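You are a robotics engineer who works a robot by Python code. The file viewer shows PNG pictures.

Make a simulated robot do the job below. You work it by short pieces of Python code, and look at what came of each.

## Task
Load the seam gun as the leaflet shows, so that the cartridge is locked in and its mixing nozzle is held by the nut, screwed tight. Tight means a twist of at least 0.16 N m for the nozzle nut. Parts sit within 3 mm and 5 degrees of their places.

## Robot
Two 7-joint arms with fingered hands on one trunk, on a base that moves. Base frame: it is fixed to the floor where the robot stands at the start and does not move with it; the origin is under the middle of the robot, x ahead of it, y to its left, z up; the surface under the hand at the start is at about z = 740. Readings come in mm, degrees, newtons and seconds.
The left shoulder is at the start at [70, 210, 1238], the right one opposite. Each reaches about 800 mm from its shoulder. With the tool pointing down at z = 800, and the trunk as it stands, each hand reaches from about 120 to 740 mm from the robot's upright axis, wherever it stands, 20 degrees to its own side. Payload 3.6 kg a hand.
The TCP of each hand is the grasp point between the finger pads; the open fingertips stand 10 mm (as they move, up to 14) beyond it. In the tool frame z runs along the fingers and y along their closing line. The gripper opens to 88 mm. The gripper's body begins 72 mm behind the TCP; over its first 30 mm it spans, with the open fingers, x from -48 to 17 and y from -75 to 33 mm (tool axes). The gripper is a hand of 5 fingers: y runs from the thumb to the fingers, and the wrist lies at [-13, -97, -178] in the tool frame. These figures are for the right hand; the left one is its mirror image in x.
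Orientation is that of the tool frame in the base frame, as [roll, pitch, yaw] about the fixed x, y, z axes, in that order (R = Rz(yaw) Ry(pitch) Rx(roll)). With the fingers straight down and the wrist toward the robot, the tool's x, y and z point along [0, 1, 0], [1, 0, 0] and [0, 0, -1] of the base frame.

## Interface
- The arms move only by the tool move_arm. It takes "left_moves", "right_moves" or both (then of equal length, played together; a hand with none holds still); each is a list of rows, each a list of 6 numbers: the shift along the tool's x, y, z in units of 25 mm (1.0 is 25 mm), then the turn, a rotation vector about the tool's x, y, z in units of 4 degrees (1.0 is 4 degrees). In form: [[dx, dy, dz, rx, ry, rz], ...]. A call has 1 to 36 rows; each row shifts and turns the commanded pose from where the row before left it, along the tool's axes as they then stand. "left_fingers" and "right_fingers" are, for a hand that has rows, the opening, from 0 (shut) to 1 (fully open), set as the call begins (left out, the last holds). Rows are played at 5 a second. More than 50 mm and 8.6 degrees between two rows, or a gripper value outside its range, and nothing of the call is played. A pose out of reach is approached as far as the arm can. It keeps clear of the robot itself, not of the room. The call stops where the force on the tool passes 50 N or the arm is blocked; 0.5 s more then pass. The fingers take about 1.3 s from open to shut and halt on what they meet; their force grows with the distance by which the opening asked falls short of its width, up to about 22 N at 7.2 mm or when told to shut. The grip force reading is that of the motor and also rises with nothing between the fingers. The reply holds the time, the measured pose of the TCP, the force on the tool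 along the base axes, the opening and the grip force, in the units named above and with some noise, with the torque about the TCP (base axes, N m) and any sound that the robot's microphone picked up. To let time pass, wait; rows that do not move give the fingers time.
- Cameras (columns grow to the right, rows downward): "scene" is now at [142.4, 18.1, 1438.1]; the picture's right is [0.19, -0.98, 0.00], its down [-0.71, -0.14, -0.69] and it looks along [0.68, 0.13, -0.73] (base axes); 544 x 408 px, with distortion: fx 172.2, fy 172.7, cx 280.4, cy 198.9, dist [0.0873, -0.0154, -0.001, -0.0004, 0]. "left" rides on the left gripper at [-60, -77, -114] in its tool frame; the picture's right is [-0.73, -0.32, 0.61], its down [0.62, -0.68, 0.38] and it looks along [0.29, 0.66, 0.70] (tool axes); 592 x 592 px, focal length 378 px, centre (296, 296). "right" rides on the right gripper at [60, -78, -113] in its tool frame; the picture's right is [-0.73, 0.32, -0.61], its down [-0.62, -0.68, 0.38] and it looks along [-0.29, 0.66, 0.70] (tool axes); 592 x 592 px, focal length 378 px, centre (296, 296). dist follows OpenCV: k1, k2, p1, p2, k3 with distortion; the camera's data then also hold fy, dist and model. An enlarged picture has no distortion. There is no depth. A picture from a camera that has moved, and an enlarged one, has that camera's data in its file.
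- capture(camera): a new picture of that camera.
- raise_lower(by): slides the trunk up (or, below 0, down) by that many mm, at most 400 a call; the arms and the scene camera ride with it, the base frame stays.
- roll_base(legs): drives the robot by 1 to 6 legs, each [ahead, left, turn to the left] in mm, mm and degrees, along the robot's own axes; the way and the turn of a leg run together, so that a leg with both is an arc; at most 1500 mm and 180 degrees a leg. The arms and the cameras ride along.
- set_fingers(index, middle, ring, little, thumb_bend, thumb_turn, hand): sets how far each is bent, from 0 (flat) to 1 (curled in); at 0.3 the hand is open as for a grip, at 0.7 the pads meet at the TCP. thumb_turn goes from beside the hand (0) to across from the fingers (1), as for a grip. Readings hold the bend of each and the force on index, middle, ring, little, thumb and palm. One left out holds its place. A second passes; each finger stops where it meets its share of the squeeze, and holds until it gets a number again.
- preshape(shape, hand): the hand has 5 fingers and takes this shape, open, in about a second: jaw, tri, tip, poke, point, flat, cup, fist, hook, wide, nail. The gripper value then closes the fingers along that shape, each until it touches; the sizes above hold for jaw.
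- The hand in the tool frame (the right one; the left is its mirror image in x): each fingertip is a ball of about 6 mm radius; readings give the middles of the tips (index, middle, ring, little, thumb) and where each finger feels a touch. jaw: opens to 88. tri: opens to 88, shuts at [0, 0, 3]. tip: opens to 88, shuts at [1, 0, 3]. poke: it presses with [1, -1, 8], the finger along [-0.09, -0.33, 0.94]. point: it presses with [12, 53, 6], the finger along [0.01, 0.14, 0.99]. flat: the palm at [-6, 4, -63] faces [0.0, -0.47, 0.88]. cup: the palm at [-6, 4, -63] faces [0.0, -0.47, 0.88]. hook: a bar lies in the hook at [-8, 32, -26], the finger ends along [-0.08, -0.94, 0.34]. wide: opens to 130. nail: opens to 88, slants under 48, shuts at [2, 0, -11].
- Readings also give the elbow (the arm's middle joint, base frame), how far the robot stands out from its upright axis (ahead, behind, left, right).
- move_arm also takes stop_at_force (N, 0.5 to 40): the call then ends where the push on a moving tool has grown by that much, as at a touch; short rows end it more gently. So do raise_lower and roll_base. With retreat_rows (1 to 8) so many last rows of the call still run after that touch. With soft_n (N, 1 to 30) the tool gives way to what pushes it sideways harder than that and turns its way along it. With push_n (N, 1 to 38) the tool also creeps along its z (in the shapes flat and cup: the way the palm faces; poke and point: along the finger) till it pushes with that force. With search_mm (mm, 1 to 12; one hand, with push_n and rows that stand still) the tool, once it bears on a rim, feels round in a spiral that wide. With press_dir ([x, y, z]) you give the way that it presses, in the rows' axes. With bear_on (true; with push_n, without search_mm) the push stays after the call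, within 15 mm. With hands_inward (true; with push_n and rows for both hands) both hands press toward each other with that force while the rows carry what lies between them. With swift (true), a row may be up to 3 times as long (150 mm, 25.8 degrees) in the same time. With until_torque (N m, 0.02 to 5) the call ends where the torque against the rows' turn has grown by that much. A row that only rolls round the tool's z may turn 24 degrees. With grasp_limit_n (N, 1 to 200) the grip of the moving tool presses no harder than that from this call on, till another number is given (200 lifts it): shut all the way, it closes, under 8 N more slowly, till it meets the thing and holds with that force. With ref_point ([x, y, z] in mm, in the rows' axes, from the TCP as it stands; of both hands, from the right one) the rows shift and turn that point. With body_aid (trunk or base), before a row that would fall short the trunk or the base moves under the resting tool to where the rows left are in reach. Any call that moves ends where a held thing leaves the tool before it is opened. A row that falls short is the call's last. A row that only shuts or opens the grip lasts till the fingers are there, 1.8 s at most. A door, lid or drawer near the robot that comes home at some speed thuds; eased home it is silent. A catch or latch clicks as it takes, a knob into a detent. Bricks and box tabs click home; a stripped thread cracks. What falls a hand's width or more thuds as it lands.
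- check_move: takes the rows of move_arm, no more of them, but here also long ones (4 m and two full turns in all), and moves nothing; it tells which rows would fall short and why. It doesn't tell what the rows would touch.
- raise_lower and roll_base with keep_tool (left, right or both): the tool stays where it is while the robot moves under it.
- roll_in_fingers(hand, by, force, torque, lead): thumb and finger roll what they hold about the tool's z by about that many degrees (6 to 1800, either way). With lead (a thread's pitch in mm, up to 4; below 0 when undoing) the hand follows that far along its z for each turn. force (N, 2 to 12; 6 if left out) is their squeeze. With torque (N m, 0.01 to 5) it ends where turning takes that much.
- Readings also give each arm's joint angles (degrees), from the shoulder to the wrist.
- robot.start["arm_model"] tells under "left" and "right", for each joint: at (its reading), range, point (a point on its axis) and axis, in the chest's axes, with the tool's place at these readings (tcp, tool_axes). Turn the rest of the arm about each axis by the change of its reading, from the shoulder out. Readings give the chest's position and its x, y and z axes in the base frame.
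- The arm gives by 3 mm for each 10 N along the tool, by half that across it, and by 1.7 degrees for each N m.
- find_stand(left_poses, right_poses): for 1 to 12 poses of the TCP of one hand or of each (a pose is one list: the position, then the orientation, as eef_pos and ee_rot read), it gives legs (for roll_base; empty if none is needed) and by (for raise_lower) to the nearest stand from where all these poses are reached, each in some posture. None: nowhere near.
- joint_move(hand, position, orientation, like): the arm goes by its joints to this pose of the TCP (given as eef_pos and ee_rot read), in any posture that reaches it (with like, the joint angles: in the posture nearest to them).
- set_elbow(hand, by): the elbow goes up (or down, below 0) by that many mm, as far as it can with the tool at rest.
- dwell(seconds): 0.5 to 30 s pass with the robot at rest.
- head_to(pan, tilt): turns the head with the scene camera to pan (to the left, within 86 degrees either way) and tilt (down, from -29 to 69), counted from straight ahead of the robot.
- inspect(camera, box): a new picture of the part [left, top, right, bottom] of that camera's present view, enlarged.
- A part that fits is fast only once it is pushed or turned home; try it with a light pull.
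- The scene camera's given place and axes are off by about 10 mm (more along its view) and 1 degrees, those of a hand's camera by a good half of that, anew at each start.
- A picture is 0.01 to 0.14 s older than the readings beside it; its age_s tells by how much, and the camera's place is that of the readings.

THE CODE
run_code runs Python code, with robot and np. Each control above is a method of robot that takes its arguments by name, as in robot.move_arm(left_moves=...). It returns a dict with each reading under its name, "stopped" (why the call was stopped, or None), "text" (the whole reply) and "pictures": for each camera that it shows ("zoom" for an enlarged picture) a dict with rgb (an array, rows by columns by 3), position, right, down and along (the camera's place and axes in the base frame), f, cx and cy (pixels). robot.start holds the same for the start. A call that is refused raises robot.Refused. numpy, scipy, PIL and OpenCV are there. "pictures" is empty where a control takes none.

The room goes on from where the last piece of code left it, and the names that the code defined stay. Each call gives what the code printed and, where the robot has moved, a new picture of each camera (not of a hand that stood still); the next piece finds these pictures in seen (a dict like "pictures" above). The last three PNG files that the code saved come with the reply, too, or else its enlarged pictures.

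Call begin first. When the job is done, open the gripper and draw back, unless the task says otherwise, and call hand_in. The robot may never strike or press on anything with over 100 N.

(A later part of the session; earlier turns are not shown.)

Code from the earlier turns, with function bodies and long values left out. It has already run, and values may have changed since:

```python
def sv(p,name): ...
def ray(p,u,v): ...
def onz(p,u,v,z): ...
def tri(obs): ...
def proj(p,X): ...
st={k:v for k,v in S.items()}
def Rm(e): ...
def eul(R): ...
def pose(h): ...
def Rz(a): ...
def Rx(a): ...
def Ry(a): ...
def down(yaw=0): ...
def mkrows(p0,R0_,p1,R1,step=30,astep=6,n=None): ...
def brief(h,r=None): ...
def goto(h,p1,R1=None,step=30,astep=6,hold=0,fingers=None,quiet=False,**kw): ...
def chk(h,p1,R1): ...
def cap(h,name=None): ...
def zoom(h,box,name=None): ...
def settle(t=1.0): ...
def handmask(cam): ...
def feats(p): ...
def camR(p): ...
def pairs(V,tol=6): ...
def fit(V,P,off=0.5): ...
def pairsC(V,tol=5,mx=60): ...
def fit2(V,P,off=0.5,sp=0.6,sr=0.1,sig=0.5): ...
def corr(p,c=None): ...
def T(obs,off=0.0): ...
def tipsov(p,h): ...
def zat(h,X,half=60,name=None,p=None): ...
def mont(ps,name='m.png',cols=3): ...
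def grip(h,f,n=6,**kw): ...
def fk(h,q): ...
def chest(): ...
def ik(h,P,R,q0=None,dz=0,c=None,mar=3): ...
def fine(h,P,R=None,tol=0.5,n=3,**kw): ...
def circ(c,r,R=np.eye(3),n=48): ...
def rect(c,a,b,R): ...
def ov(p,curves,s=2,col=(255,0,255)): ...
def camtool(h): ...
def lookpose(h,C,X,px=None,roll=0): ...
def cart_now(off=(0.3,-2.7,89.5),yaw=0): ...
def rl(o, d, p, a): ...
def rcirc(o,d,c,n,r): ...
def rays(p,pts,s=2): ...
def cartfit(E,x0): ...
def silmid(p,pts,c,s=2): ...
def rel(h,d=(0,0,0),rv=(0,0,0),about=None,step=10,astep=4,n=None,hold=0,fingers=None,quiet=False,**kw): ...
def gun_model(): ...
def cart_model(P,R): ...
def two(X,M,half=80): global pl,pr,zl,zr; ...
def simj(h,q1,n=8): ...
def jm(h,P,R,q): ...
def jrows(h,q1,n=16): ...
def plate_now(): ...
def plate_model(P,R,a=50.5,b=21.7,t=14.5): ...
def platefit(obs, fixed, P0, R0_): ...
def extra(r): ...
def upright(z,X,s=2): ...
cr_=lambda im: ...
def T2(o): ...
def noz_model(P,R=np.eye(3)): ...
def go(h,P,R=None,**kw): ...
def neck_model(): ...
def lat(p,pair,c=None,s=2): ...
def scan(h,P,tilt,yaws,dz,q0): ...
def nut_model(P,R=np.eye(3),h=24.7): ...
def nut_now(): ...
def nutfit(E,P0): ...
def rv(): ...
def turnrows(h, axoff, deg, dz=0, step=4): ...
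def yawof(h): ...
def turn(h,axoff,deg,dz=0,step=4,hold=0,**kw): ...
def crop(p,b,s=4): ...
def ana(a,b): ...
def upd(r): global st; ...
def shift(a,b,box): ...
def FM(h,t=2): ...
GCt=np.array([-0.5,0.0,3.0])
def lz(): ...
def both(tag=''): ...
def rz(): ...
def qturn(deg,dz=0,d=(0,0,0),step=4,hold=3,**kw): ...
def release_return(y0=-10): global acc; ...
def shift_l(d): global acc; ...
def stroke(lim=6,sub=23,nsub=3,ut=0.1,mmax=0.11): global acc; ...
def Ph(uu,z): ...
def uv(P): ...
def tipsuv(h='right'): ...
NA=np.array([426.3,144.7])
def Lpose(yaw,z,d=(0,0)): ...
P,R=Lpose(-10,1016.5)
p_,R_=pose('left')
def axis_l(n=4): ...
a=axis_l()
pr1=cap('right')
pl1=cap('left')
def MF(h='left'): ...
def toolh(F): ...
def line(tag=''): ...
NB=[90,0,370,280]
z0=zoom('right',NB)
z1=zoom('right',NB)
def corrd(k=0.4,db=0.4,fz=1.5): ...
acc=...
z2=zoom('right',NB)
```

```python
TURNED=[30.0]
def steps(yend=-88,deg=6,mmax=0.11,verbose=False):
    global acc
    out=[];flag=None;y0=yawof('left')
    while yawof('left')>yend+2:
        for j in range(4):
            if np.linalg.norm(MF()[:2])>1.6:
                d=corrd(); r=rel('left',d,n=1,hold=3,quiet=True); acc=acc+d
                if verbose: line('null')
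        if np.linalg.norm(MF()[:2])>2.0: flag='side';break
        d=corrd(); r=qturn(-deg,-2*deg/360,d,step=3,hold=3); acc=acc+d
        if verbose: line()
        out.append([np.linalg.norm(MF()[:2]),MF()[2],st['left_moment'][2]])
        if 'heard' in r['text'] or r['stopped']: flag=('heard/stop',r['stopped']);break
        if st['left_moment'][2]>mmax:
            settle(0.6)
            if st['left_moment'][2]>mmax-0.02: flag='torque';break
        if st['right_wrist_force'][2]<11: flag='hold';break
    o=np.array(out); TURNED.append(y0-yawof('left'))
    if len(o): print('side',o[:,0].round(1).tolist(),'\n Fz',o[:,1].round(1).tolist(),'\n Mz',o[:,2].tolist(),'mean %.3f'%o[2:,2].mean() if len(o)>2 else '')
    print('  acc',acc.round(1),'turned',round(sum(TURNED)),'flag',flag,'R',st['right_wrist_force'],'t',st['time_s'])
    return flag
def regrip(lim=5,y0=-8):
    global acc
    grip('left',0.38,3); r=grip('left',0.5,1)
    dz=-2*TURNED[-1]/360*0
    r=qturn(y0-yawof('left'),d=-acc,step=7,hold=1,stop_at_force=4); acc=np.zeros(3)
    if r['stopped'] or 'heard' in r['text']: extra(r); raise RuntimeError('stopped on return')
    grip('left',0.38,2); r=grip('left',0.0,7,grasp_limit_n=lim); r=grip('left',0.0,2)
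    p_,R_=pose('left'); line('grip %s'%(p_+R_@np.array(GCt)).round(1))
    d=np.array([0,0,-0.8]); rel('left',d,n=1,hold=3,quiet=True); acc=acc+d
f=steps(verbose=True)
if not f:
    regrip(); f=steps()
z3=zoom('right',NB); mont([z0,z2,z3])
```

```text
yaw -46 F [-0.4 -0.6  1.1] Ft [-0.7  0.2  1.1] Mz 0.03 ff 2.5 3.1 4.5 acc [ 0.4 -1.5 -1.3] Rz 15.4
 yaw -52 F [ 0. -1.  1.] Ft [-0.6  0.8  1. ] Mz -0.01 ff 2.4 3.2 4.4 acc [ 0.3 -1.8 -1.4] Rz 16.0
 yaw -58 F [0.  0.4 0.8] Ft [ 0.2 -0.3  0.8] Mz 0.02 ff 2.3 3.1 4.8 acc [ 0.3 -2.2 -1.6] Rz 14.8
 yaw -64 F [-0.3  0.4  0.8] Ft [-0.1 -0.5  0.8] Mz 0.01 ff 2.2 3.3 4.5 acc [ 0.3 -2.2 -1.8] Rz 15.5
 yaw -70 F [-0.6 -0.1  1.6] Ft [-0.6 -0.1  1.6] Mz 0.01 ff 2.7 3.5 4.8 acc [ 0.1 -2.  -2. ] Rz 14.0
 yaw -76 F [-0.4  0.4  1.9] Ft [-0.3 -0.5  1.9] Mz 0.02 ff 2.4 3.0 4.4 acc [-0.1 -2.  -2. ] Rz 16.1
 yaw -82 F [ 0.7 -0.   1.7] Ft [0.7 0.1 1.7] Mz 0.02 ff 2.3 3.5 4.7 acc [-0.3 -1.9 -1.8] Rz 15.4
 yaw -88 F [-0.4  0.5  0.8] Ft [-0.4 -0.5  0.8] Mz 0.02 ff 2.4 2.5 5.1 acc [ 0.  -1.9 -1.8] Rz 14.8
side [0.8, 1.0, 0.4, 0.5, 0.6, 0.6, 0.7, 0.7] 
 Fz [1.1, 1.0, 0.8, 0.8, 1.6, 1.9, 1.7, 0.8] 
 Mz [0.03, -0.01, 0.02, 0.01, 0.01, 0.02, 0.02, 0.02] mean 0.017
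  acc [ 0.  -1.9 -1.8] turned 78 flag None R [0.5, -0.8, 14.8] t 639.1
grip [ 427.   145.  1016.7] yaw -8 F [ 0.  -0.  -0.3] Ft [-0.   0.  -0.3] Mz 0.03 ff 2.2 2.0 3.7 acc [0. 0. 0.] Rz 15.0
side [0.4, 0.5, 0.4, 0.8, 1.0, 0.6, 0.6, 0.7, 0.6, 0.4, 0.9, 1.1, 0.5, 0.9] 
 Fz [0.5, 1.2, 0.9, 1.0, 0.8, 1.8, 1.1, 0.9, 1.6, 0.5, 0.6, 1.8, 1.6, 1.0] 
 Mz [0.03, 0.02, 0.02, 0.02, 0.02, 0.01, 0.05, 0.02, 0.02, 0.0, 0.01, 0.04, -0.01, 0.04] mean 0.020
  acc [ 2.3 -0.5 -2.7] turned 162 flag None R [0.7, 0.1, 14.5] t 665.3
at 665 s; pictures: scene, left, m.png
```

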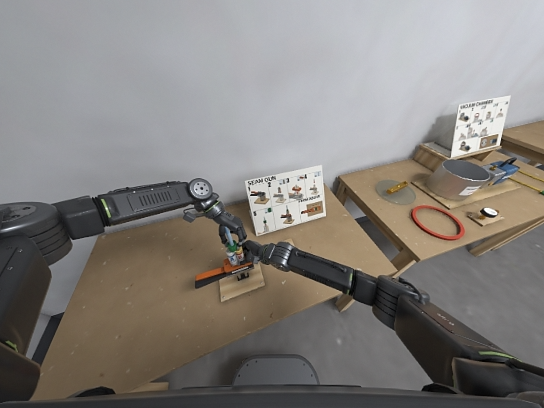

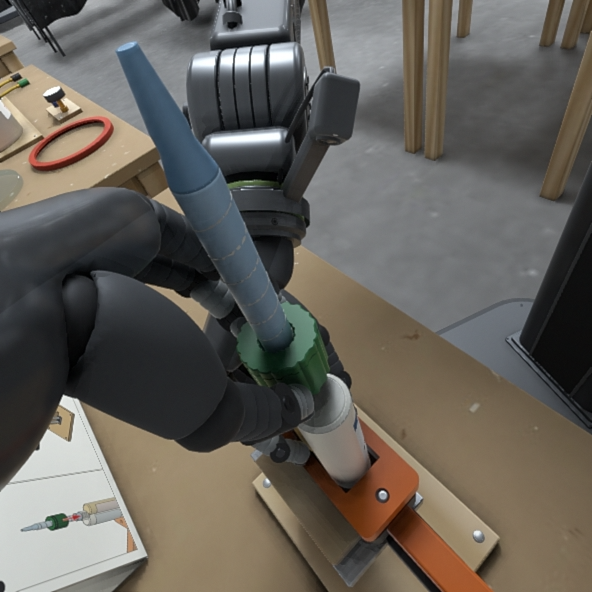

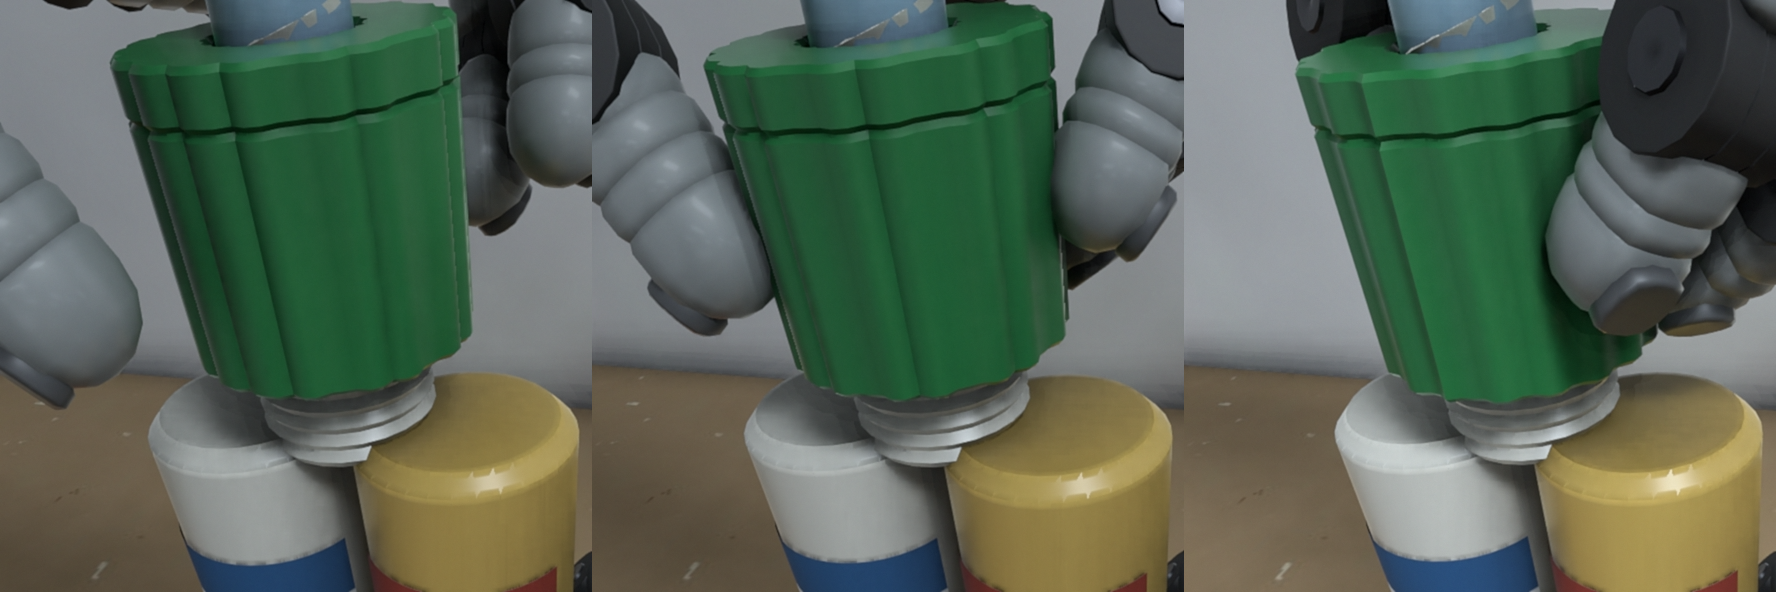

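```python
ZS=[]
for k in range(3):
    regrip(); 
    if k==0: ZS.append(zoom('right',NB))
    f=steps()
    if f: break
if not f: regrip()
ZS.append(zoom('right',NB)); mont([z1]+ZS)
```

```text
grip [ 427.9  146.3 1015.9] yaw -8 F [0.  0.2 0.3] Ft [ 0.2 -0.   0.3] Mz 0.03 ff 2.6 1.8 4.2 acc [0. 0. 0.] Rz 15.6
side [0.4, 0.5, 0.5, 0.7, 0.6, 1.2, 0.8, 0.5, 0.6, 0.4, 0.7, 0.7, 0.8, 0.7] 
 Fz [0.6, 0.6, 0.1, 0.5, 0.7, 1.7, 1.8, 0.6, 2.6, 1.0, 0.6, 1.9, 1.3, 1.5] 
 Mz [0.05, 0.02, 0.03, 0.02, 0.05, 0.04, 0.05, 0.05, 0.03, 0.04, 0.01, 0.02, 0.04, 0.05] mean 0.036
  acc [ 1.  -1.  -2.7] turned 246 flag None R [-0.2, -0.2, 15.5] t 691.3
grip [ 426.9  146.5 1016.3] yaw -8 F [-0.2 -0.2  0.5] Ft [-0.2 -0.2  0.5] Mz 0.0 ff 2.5 2.5 4.9 acc [0. 0. 0.] Rz 15.7
side [0.5, 0.1, 0.7, 0.6, 0.9, 1.1, 0.7, 0.7, 0.8, 0.7, 1.1, 0.5, 0.2] 
 Fz [1.3, 0.5, 0.9, 1.0, 1.4, 0.6, 0.6, 0.6, 1.0, 2.4, 1.1, 1.6, 1.4] 
 Mz [-0.01, 0.04, 0.04, 0.03, 0.06, 0.07, 0.01, 0.01, 0.01, 0.06, 0.02, 0.02, 0.0] mean 0.030
  acc [ 0.5 -0.6 -2.1] turned 324 flag None R [1.3, -0.7, 15.4] t 716.2
grip [ 427.5  144.8 1017.6] yaw -8 F [ 0.6 -0.1  1. ] Ft [-0.   0.6  1. ] Mz -0.01 ff 3.4 1.2 3.9 acc [0. 0. 0.] Rz 14.4
side [0.4, 0.4, 0.3, 0.8, 0.6, 0.4, 0.6, 1.8, 0.9, 0.4, 0.6, 0.8, 0.4, 0.6] 
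 Fz [2.4, 1.5, 0.8, 2.7, 1.4, 0.8, 0.9, 0.8, 0.8, 0.8, 0.3, 1.6, 1.6, 1.4] 
 Mz [0.07, 0.03, 0.03, 0.05, 0.04, 0.04, 0.02, 0.05, 0.02, 0.02, 0.02, 0.03, 0.01, 0.02] mean 0.029
  acc [ 2.5 -1.  -2.1] turned 408 flag None R [0.1, -0.2, 16.0] t 744.1
grip [ 427.3  146.1 1015.1] yaw -8 F [-0.2 -0.   0. ] Ft [-0.  -0.2  0. ] Mz -0.01 ff 2.6 1.9 4.8 acc [0. 0. 0.] Rz 15.1
at 754 s; pictures: scene, left, m.png
```

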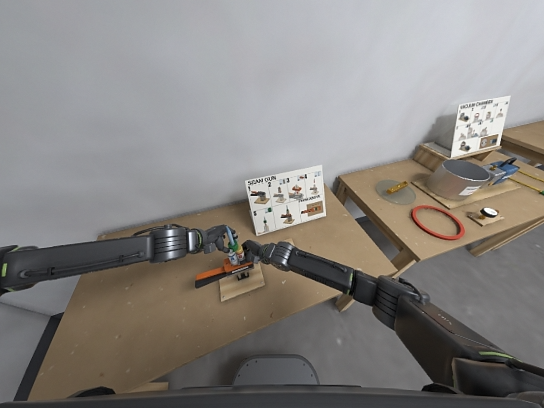

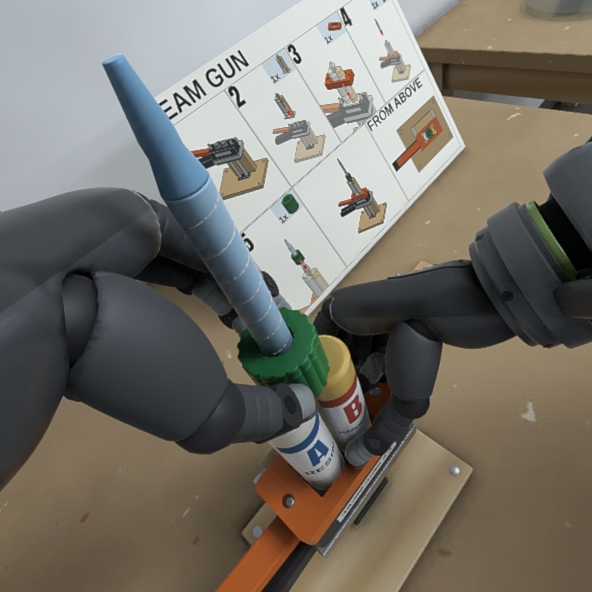

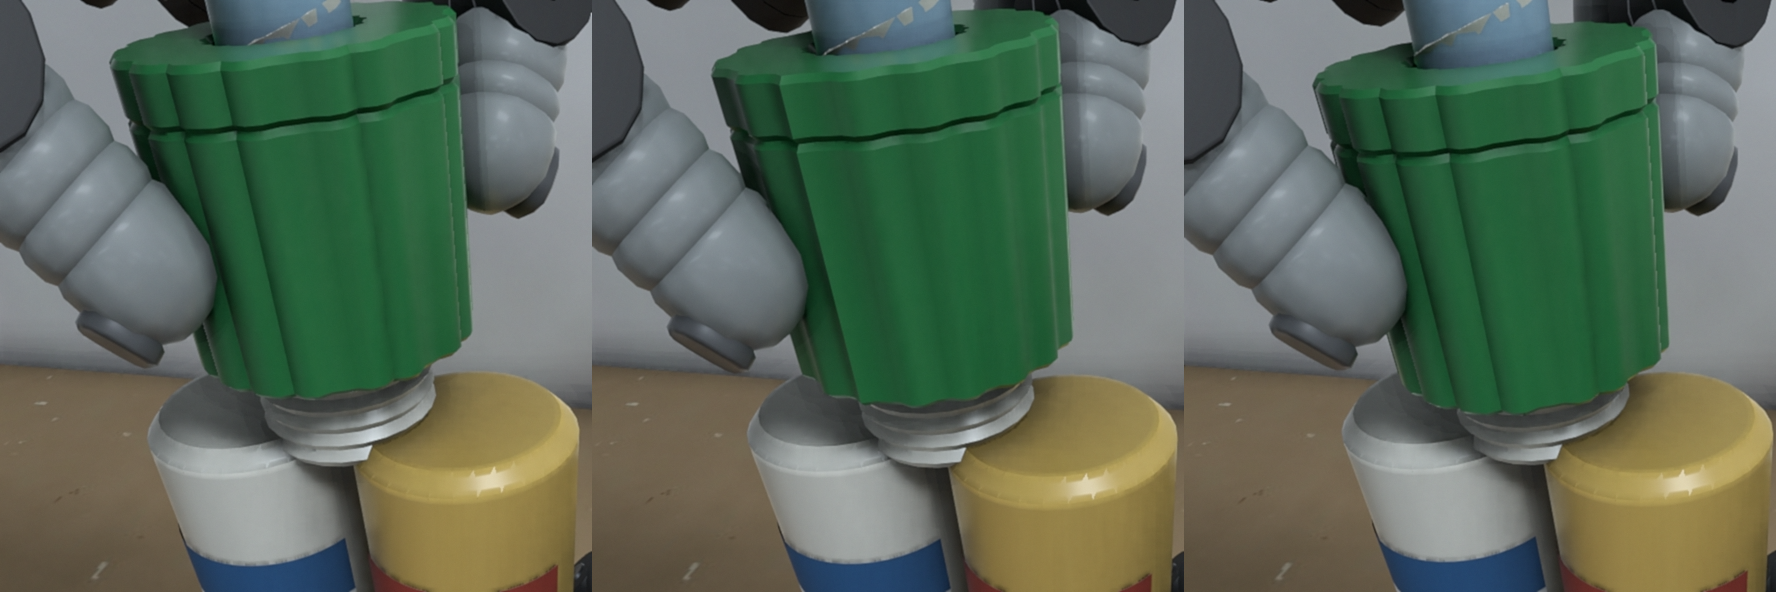

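```python
for k in range(4):
    f=steps()
    if f: break
    regrip()
ZS.append(zoom('right',NB)); mont([z1]+ZS[-2:])
```

```text
side [0.9, 0.7, 0.5, 0.8, 0.8, 0.0, 0.4, 0.9, 0.9, 0.4, 0.4, 0.4, 1.0, 0.7] 
 Fz [1.2, 1.9, 2.1, 1.0, 1.3, 1.5, 1.9, 1.0, 0.8, 0.9, 0.7, 0.6, 1.7, 1.8] 
 Mz [0.06, 0.04, -0.01, 0.03, 0.03, -0.03, 0.02, 0.04, 0.04, 0.05, 0.02, 0.01, 0.01, 0.03] mean 0.020
  acc [ 1.8 -0.9 -2. ] turned 492 flag None R [1.5, -0.4, 16.9] t 770.6
grip [ 427.   144.4 1015.6] yaw -8 F [ 0.3 -0.2 -0.2] Ft [-0.2  0.3 -0.2] Mz -0.01 ff 2.5 2.8 4.9 acc [0. 0. 0.] Rz 16.1
side [0.3, 0.9, 0.6, 0.3, 0.9, 0.5, 1.1, 0.7, 0.1, 1.1, 0.6, 0.7, 0.2] 
 Fz [1.1, 0.5, 1.2, 1.4, 0.8, 0.3, 0.6, 0.9, 1.1, 1.2, 0.8, 1.4, 1.6] 
 Mz [-0.02, 0.01, 0.04, 0.04, 0.02, -0.01, 0.05, 0.03, -0.01, -0.01, 0.0, 0.01, 0.02] mean 0.016
  acc [ 1.5 -0.  -3.2] turned 570 flag None R [0.1, 0.7, 15.0] t 796.0
grip [ 426.6  145.4 1015.9] yaw -8 F [-0.2  0.2  0.3] Ft [ 0.1 -0.2  0.3] Mz -0.02 ff 1.9 1.4 3.2 acc [0. 0. 0.] Rz 16.3
side [0.8, 1.0, 1.0, 0.1, 1.6, 0.7, 0.6, 1.0, 0.7, 1.4, 1.1, 1.1, 1.2, 0.9] 
 Fz [1.6, 1.3, 1.3, 1.3, 1.3, 1.1, 1.1, 1.0, 0.9, 0.9, 0.8, 2.5, 1.0, 1.7] 
 Mz [-0.01, 0.06, 0.02, 0.05, 0.04, 0.04, 0.07, 0.04, 0.03, 0.05, 0.08, 0.07, -0.01, -0.01] mean 0.039
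  acc [ 3.4 -0.8 -2.3] turned 654 flag None R [0.9, 0.9, 15.5] t 821.9
grip [ 427.9  145.4 1014.8] yaw -8 F [0.2 0.2 0. ] Ft [0.2 0.1 0. ] Mz -0.02 ff 2.2 1.2 3.7 acc [0. 0. 0.] Rz 17.0
side [0.6, 0.6, 0.4, 0.7, 0.6, 0.6, 0.7, 0.6, 0.5, 0.3, 1.0, 0.4, 0.6, 0.9] 
 Fz [1.1, 0.9, 0.7, 1.5, 1.3, 1.0, 1.4, 2.0, 1.3, 1.0, 1.0, 1.1, 1.5, 2.3] 
 Mz [0.0, 0.04, 0.06, 0.0, 0.05, -0.02, 0.04, 0.01, 0.08, 0.03, 0.0, 0.03, 0.0, 0.02] mean 0.025
  acc [ 1.7 -1.4 -1.9] turned 737 flag None R [0.4, 0.3, 14.8] t 848.4
grip [ 428.1  145.9 1013.8] yaw -8 F [ 0.2  0.1 -0. ] Ft [ 0.1  0.2 -0. ] Mz -0.01 ff 2.3 2.2 4.3 acc [0. 0. 0.] Rz 15.8
at 859 s; pictures: scene, m.png
```

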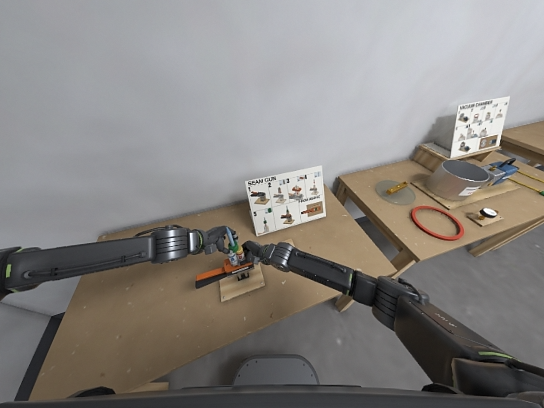

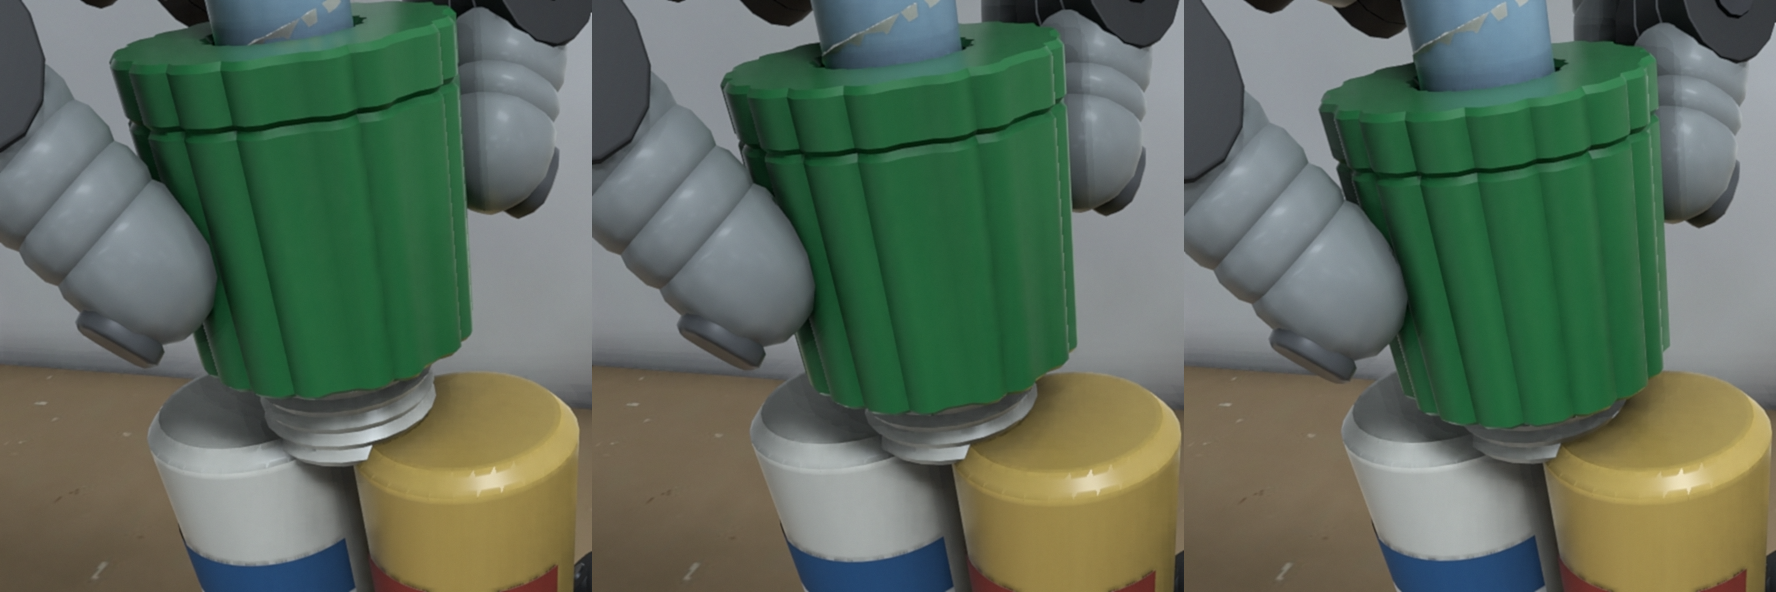

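```python
for k in range(3):
    f=steps(mmax=0.095)
    if f: break
    regrip()
ZS.append(zoom('right',NB)); mont([z1]+ZS[-2:])
```

```text
side [0.6, 0.6, 0.7, 1.2, 0.6, 1.0, 0.6, 0.8, 0.7, 1.9, 0.7, 0.2, 1.0] 
 Fz [0.6, 1.3, 0.6, 0.6, 1.1, -0.1, 0.6, 0.6, 0.7, 1.1, 1.5, 0.9, 1.7] 
 Mz [0.0, 0.01, 0.02, 0.02, 0.07, 0.05, 0.03, 0.02, 0.05, 0.01, 0.03, 0.03, 0.04] mean 0.034
  acc [ 3.3 -0.3 -3.4] turned 815 flag None R [1.5, 0.8, 14.3] t 875.8
grip [ 427.6  145.4 1013.9] yaw -8 F [ 0.1 -0.  -0.2] Ft [-0.   0.1 -0.2] Mz 0.06 ff 3.3 2.2 4.7 acc [0. 0. 0.] Rz 15.6
side [0.2, 0.8, 0.1, 0.4, 0.8, 0.5, 0.2, 0.9, 0.9, 0.3, 0.6, 0.4, 1.0] 
 Fz [1.9, 2.6, 1.0, 1.7, 1.2, 0.8, 0.4, 1.1, 0.9, 0.4, 1.5, 1.4, 2.2] 
 Mz [0.04, 0.04, 0.02, 0.03, -0.01, 0.05, 0.06, 0.07, 0.04, 0.05, 0.02, 0.02, 0.03] mean 0.035
  acc [ 1.8 -0.5 -2.2] turned 893 flag None R [0.3, 0.0, 14.6] t 900.8
grip [ 428.1  145.4 1014. ] yaw -8 F [-0.   0.1  0.1] Ft [ 0.1 -0.1  0.1] Mz 0.02 ff 2.5 1.5 4.1 acc [0. 0. 0.] Rz 17.8
side [0.3, 0.5, 1.0, 0.7, 0.3, 0.6, 0.4, 0.8, 0.8, 0.7, 0.8, 0.8, 0.5] 
 Fz [1.7, 1.7, 0.8, 0.8, 1.8, 2.6, 1.6, 0.4, 2.7, 2.5, 0.6, 0.8, 1.3] 
 Mz [0.05, 0.05, 0.02, 0.02, 0.03, 0.05, 0.0, 0.02, 0.06, -0.01, 0.02, 0.03, 0.0] mean 0.022
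  acc [ 0.6 -0.2 -1.2] turned 971 flag None R [1.3, 0.2, 16.5] t 926.6
grip [ 428.4  145.5 1013.7] yaw -8 F [ 0.6 -0.2  0.1] Ft [-0.2  0.6  0.1] Mz -0.01 ff 3.1 1.6 4.2 acc [0. 0. 0.] Rz 16.2
at 936 s; pictures: scene, m.png
```

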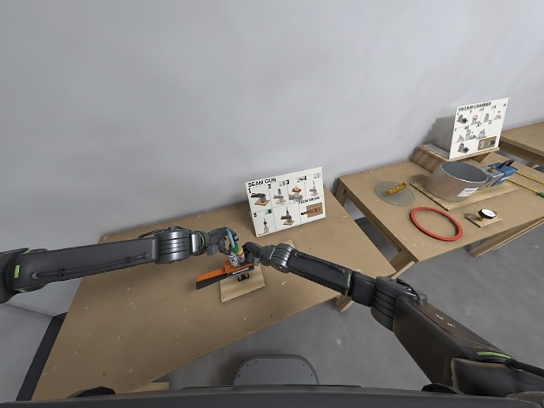

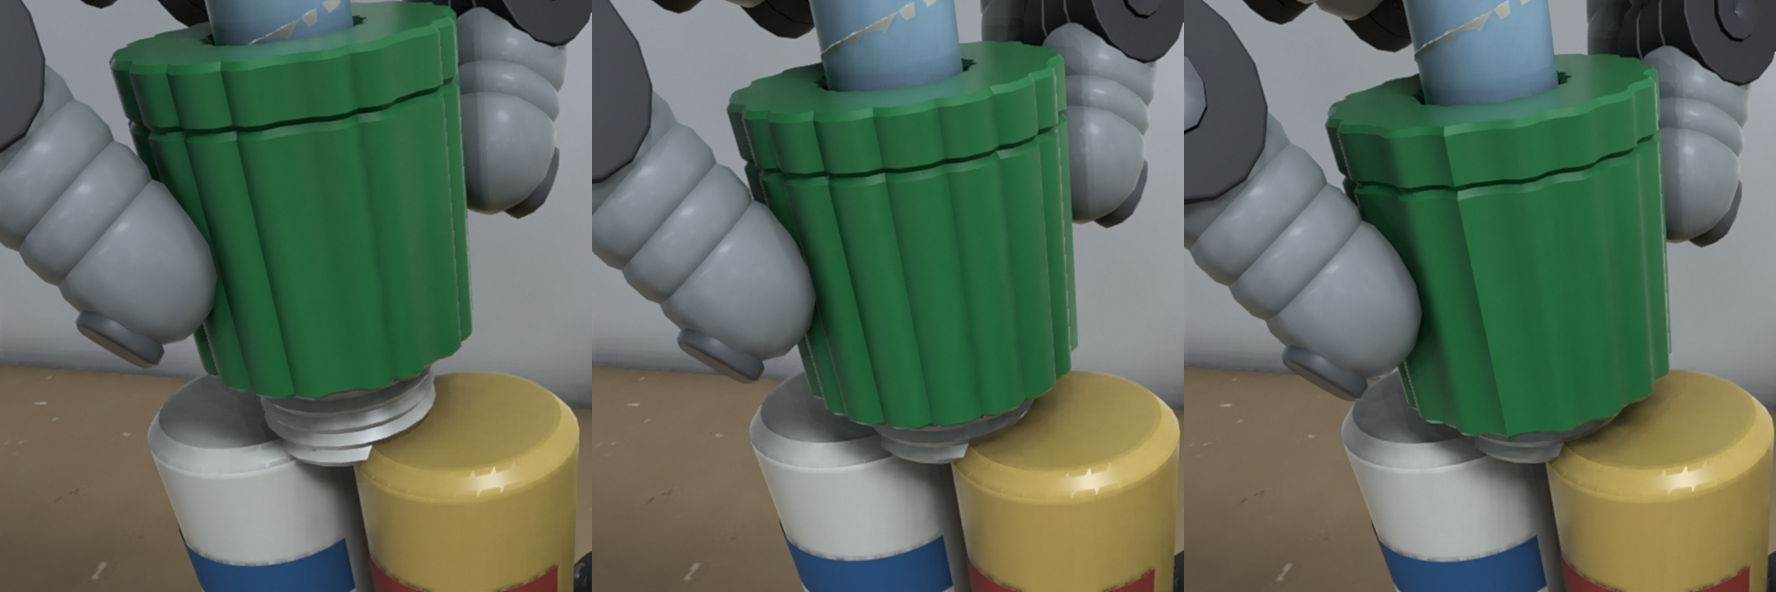

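```python
for k in range(3):
    f=steps(mmax=0.095)
    if f: break
    regrip()
ZS.append(zoom('right',NB)); mont([z1]+ZS[-2:])
```

```text
side [0.9, 0.2, 0.6, 0.3, 0.8, 1.1, 0.4, 0.8, 0.3, 0.1, 0.3, 0.3, 1.0, 0.6] 
 Fz [1.0, 0.6, 0.4, 1.0, 1.8, 1.5, 1.1, 1.0, 0.7, 1.3, 1.2, 1.5, 1.8, 1.4] 
 Mz [0.03, 0.04, 0.01, 0.0, 0.03, 0.07, 0.02, 0.03, 0.02, 0.05, 0.06, 0.04, 0.04, 0.02] mean 0.033
  acc [ 0.4 -1.6 -1.9] turned 1055 flag None R [0.3, 0.9, 14.7] t 952.1
grip [ 428.8  145.4 1012.5] yaw -8 F [-0.1  0.2 -0. ] Ft [ 0.2 -0.2 -0. ] Mz 0.02 ff 2.7 1.6 4.1 acc [0. 0. 0.] Rz 16.8
side [0.7, 0.9, 0.5, 0.4, 0.4, 0.9, 0.9, 0.5, 0.1, 0.5, 0.8, 0.8, 0.7] 
 Fz [1.2, 1.2, 1.3, 1.6, 1.8, 1.2, 0.5, 1.1, 1.0, 1.1, 1.0, 1.8, 0.9] 
 Mz [0.01, -0.01, 0.04, 0.03, 0.02, 0.02, 0.02, 0.03, 0.03, -0.01, 0.0, 0.02, 0.03] mean 0.021
  acc [-0.1 -0.8 -2.2] turned 1133 flag None R [-0.1, 0.3, 15.6] t 977.4
grip [ 427.6  146.9 1014.1] yaw -8 F [-0.2  0.6  0.3] Ft [ 0.5 -0.2  0.3] Mz 0.0 ff 2.4 2.5 4.8 acc [0. 0. 0.] Rz 17.1
side [1.2, 0.4, 0.4, 0.2, 0.6, 1.4, 0.7, 0.5, 0.9, 0.8, 0.5, 0.7, 0.8, 0.7] 
 Fz [0.3, 0.2, 1.6, 1.1, 2.1, 1.6, 1.5, 1.2, 0.8, 1.8, 2.1, 2.2, 1.5, 0.2] 
 Mz [0.03, 0.03, -0.01, 0.0, 0.01, 0.1, 0.05, 0.02, 0.01, 0.04, -0.01, 0.04, 0.07, 0.01] mean 0.028
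  acc [ 1.4  0.1 -1.1] turned 1217 flag None R [0.2, -0.3, 14.9] t 1004.6
grip [ 427.6  143.9 1011.1] yaw -8 F [0.1 0.1 0.6] Ft [0.1 0.1 0.6] Mz -0.04 ff 2.1 2.4 4.4 acc [0. 0. 0.] Rz 14.7
at 1015 s; pictures: scene, m.png
```

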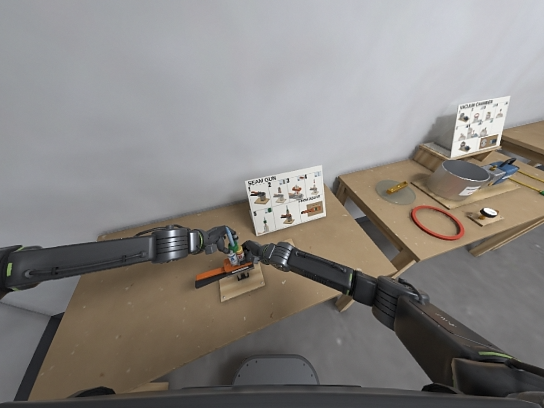

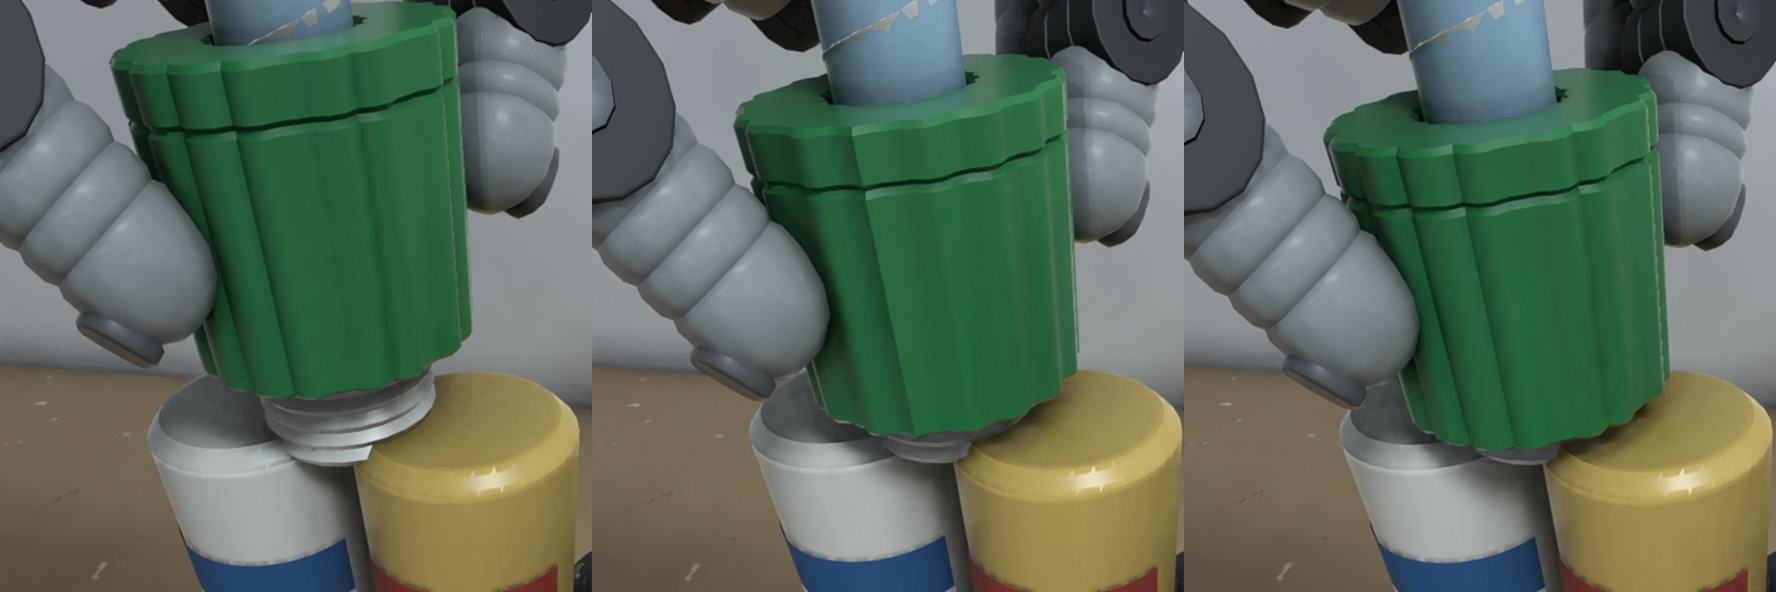

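```python
for k in range(3):
    f=steps(mmax=0.095)
    if f: break
    regrip()
ZS.append(zoom('right',NB)); mont([z1]+ZS[-2:])
```

```text
side [0.5, 0.9, 0.3, 0.1, 0.2, 0.9, 0.2, 1.2, 0.1, 0.2, 0.3, 0.8, 0.7, 0.6] 
 Fz [1.9, 0.9, 1.2, 1.8, 2.1, 1.6, 0.9, 0.5, 0.7, 0.5, 1.2, 2.5, 1.2, 1.0] 
 Mz [0.01, 0.06, 0.0, 0.02, 0.0, 0.06, 0.01, 0.05, 0.04, -0.01, 0.04, -0.01, 0.0, 0.02] mean 0.018
  acc [ 0.4 -0.7 -1.8] turned 1301 flag None R [0.0, -0.3, 14.6] t 1030.7
grip [ 428.8  144.9 1011.1] yaw -8 F [-0.5  0.   0.4] Ft [-0.1 -0.5  0.4] Mz 0.02 ff 2.4 2.4 4.6 acc [0. 0. 0.] Rz 15.9
side [0.6, 0.3, 0.6, 0.5, 0.5, 0.7, 0.5, 0.0, 0.6, 0.4, 0.3, 0.6, 0.7] 
 Fz [1.7, 0.8, 0.7, 0.9, 1.0, 0.9, 1.6, 1.0, 0.6, 0.4, 1.2, 0.5, 0.4] 
 Mz [0.01, -0.02, 0.01, 0.04, 0.0, 0.03, 0.02, 0.03, 0.05, 0.01, 0.07, 0.06, 0.02] mean 0.031
  acc [ 0.2  0.3 -3.2] turned 1379 flag None R [0.0, -0.9, 17.2] t 1056.4
grip [ 428.   144.7 1010.3] yaw -8 F [ 0.2 -0.1  0.4] Ft [-0.1  0.3  0.4] Mz 0.02 ff 2.4 1.9 4.2 acc [0. 0. 0.] Rz 14.9
side [0.5, 0.8, 0.4, 0.7, 0.4, 0.3, 1.5, 1.5, 1.5, 0.9, 0.3, 1.5, 0.9, 1.0] 
 Fz [2.1, -0.0, 0.3, 0.8, 1.0, 0.7, 1.0, 0.8, 0.2, 1.3, 0.7, 0.6, 0.7, 0.4] 
 Mz [0.02, 0.04, 0.01, 0.08, 0.12, 0.08, -0.03, 0.03, 0.09, 0.07, 0.05, 0.06, 0.02, 0.06] mean 0.053
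  acc [ 2.5  0.8 -3.9] turned 1462 flag None R [0.2, 0.7, 15.5] t 1085.9
grip [ 425.5  143.8 1008.9] yaw -8 F [ 0.6 -0.4  0. ] Ft [-0.4  0.6  0. ] Mz -0.02 ff 2.2 2.3 4.1 acc [0. 0. 0.] Rz 14.0
at 1096 s; pictures: scene, left, m.png
```

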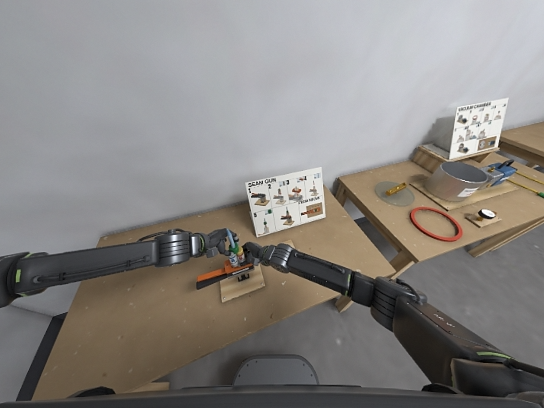

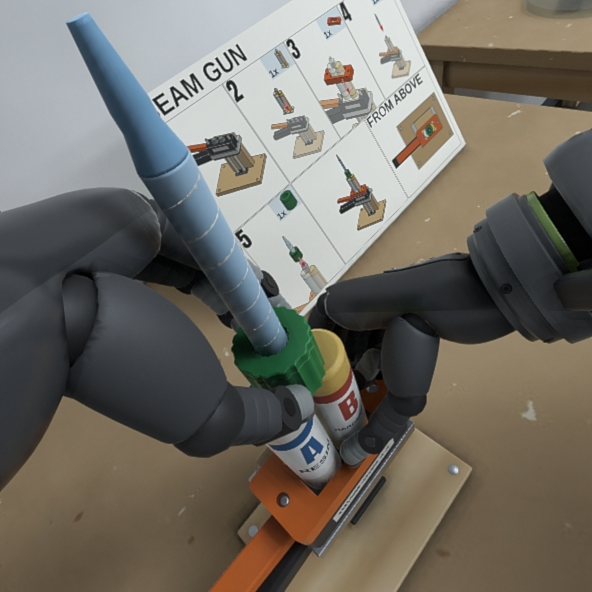

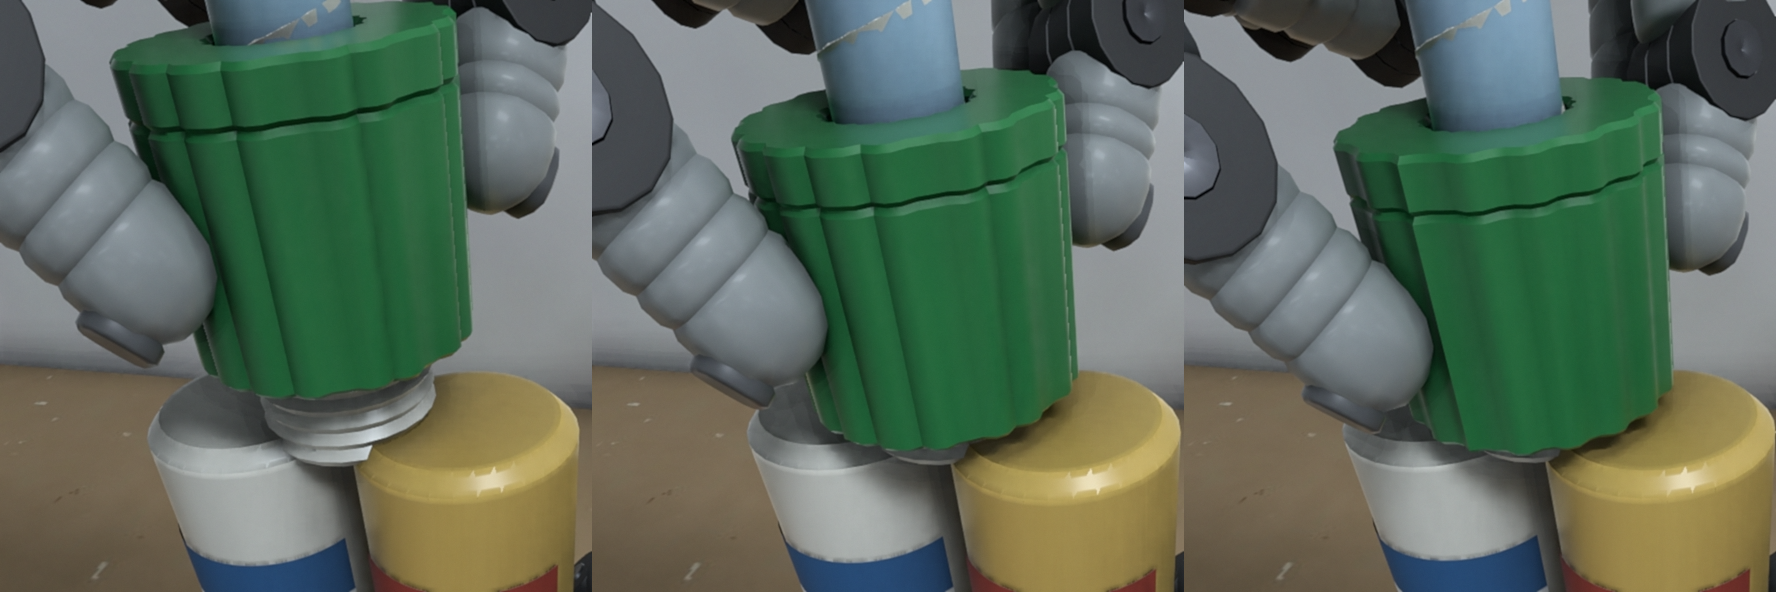

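```python
def avg(n=5):
    Fs=[];Ms=[]
    for i in range(n):
        r=settle(0.5);Fs.append(MF());Ms.append(st['left_moment'])
    return np.mean(Fs,0),np.mean(Ms,0)
def nullside(tol=0.8,n=4,fz=1.5):
    global acc
    for j in range(n):
        if np.linalg.norm(MF()[:2])<=tol: break
        d=corrd(fz=fz); rel('left',d,n=1,hold=3,quiet=True); acc=acc+d
for lim in (8,12):
    grip('left',0.0,4,grasp_limit_n=lim); line('lim%d'%lim); nullside(); line()
F_,M_=avg(8); print('zero',F_.round(2),M_.round(3))
TZ=[zoom('right',NB)]
for i in range(5):
    d=corrd(); r=qturn(-3,0,d,step=1.5,hold=3); acc=acc+d; nullside(1.3)
    F_,M_=avg(4); line('Mz avg %.3f'%M_[2])
    if 'heard' in r['text'] or M_[2]>0.13: break
TZ.append(zoom('right',NB)); mont(TZ+[ana(TZ[0]['rgb'],TZ[1]['rgb'])])
```

```text
lim8 yaw -8 F [-0.  -0.4  0.2] Ft [-0.4  0.   0.2] Mz -0.01 ff 3.1 3.0 6.9 acc [ 0.   0.  -0.8] Rz 15.6
 yaw -8 F [-0.  -0.4  0.2] Ft [-0.4  0.   0.2] Mz -0.01 ff 3.1 3.0 6.9 acc [ 0.   0.  -0.8] Rz 15.6
lim12 yaw -8 F [-0.4 -0.2  0.2] Ft [-0.3 -0.3  0.2] Mz 0.03 ff 6.4 5.2 11.3 acc [ 0.   0.  -0.8] Rz 15.3
 yaw -8 F [-0.4 -0.2  0.2] Ft [-0.3 -0.3  0.2] Mz 0.03 ff 6.4 5.2 11.3 acc [ 0.   0.  -0.8] Rz 15.3
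zero [-0.16 -0.64  0.47] [ 0.01  0.01 -0.01]
Mz avg 0.062 yaw -11 F [-0.8  0.3  0.6] Ft [ 0.1 -0.8  0.6] Mz 0.05 ff 6.1 6.6 11.8 acc [-0.1 -0.2 -1. ] Rz 14.5
Mz avg 0.135 yaw -14 F [-0.6  0.6  1.1] Ft [ 0.4 -0.7  1.1] Mz 0.11 ff 5.1 6.9 11.9 acc [-0.4 -0.1 -1.3] Rz 15.4
at 1108 s; pictures: scene, left, m.png
```

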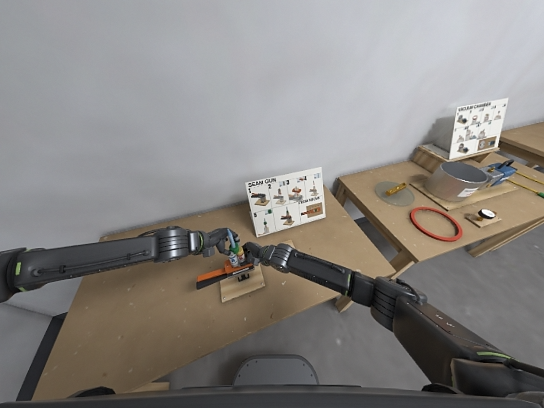

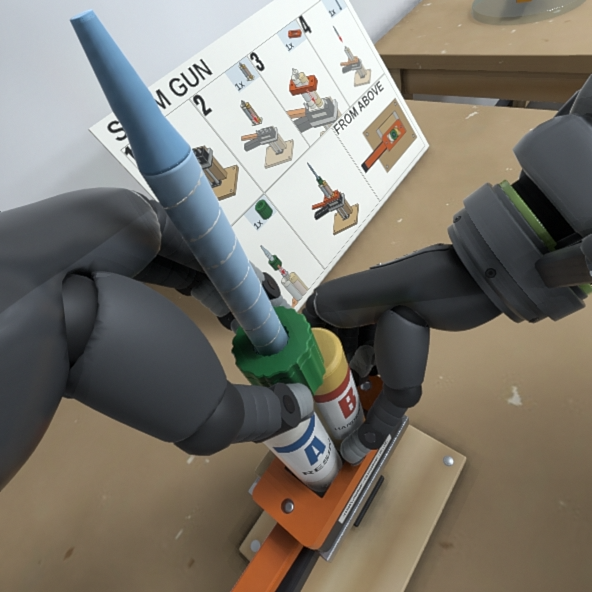

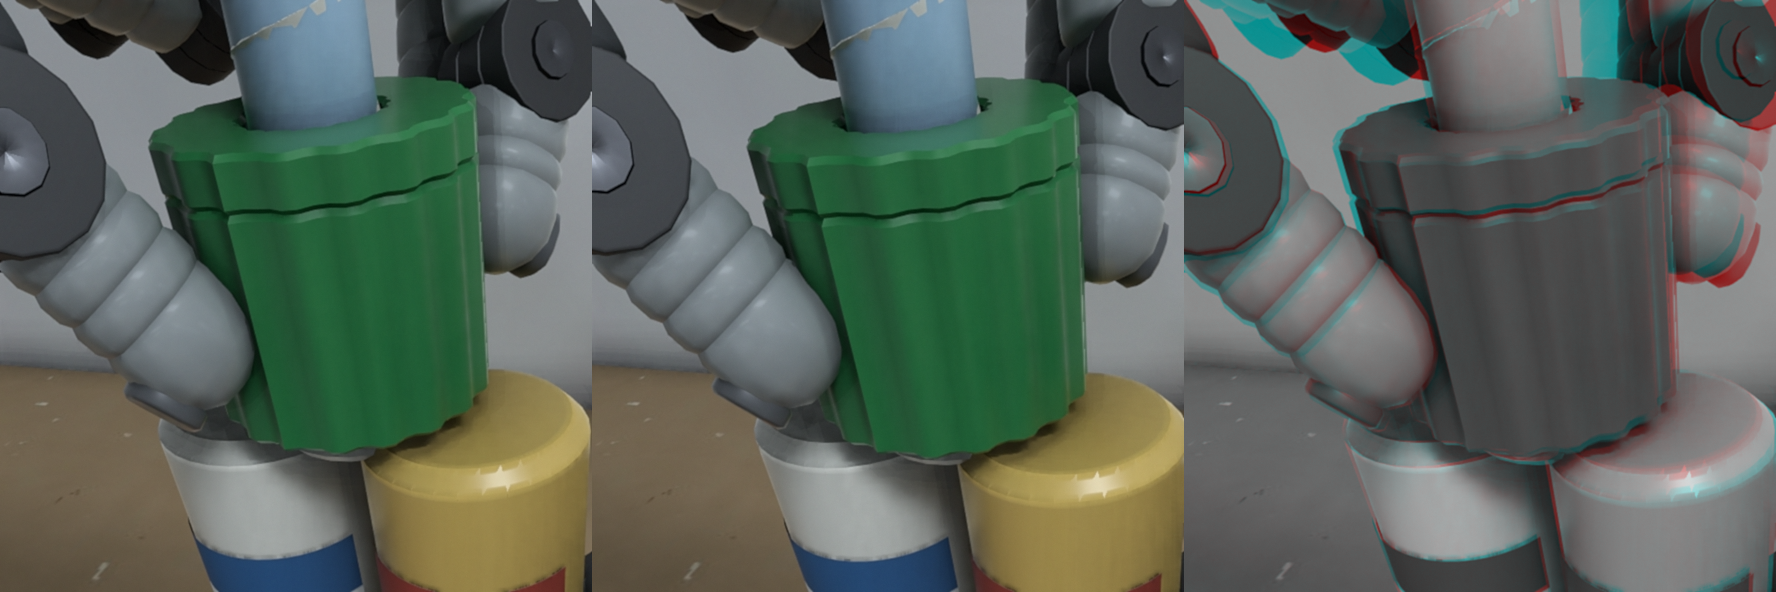

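```python
grip('left',0.0,4,grasp_limit_n=18); line('lim18'); nullside(1.0)
F_,M_=avg(5); line('Mz avg %.3f'%M_[2])
for i in range(8):
    d=corrd(); r=qturn(-1.5,0,d,step=0.75,hold=3); acc=acc+d; nullside(1.3)
    F_,M_=avg(6); line('Mz avg %.3f'%M_[2])
    if 'heard' in r['text'] or M_[2]>0.215 or np.linalg.norm(F_[:2])>2: break
TZ.append(zoom('right',NB)); mont(TZ[-2:]+[ana(TZ[-2]['rgb'],TZ[-1]['rgb'])])
```

```text
lim18 yaw -14 F [-0.8  0.9  1. ] Ft [ 0.7 -0.9  1. ] Mz 0.17 ff 7.9 9.7 17.6 acc [-0.4 -0.1 -1.3] Rz 14.2
Mz avg 0.120 yaw -14 F [-0.2  0.   0.7] Ft [-0.  -0.2  0.7] Mz 0.12 ff 8.7 10.1 17.3 acc [-0.8  0.3 -1.5] Rz 15.5
Mz avg 0.137 yaw -15 F [0.7 0.3 0.2] Ft [0.4 0.6 0.2] Mz 0.13 ff 8.7 10.2 17.1 acc [-0.8  0.3 -1.7] Rz 15.5
Mz avg 0.147 yaw -17 F [-0.7  0.8  1.9] Ft [ 0.6 -0.9  1.9] Mz 0.15 ff 8.8 11.0 18.3 acc [-0.3  1.2 -1.6] Rz 14.8
Mz avg 0.173 yaw -18 F [0.3 0.  0.7] Ft [0.1 0.3 0.7] Mz 0.18 ff 8.9 11.8 18.1 acc [-0.6  1.5 -1.5] Rz 15.7
Mz avg 0.190 yaw -20 F [-0.8 -0.7  0.6] Ft [-1.  -0.5  0.6] Mz 0.21 ff 8.7 9.9 17.6 acc [-0.6  1.5 -1.7] Rz 14.7
Mz avg 0.192 yaw -21 F [ 0.6 -0.8  2.6] Ft [-0.5  0.9  2.6] Mz 0.19 ff 8.9 11.0 17.7 acc [-0.9  1.2 -2. ] Rz 14.9
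Mz avg 0.210 yaw -23 F [0.6 0.4 1.2] Ft [0.6 0.4 1.2] Mz 0.22 ff 8.8 10.6 17.7 acc [-0.6  0.9 -1.7] Rz 15.5
Mz avg 0.222 yaw -24 F [-0.   0.3  0.6] Ft [ 0.3 -0.1  0.6] Mz 0.2 ff 8.5 10.3 18.0 acc [-0.4  1.  -1.8] Rz 14.5
at 1143 s; pictures: scene, left, m.png
```

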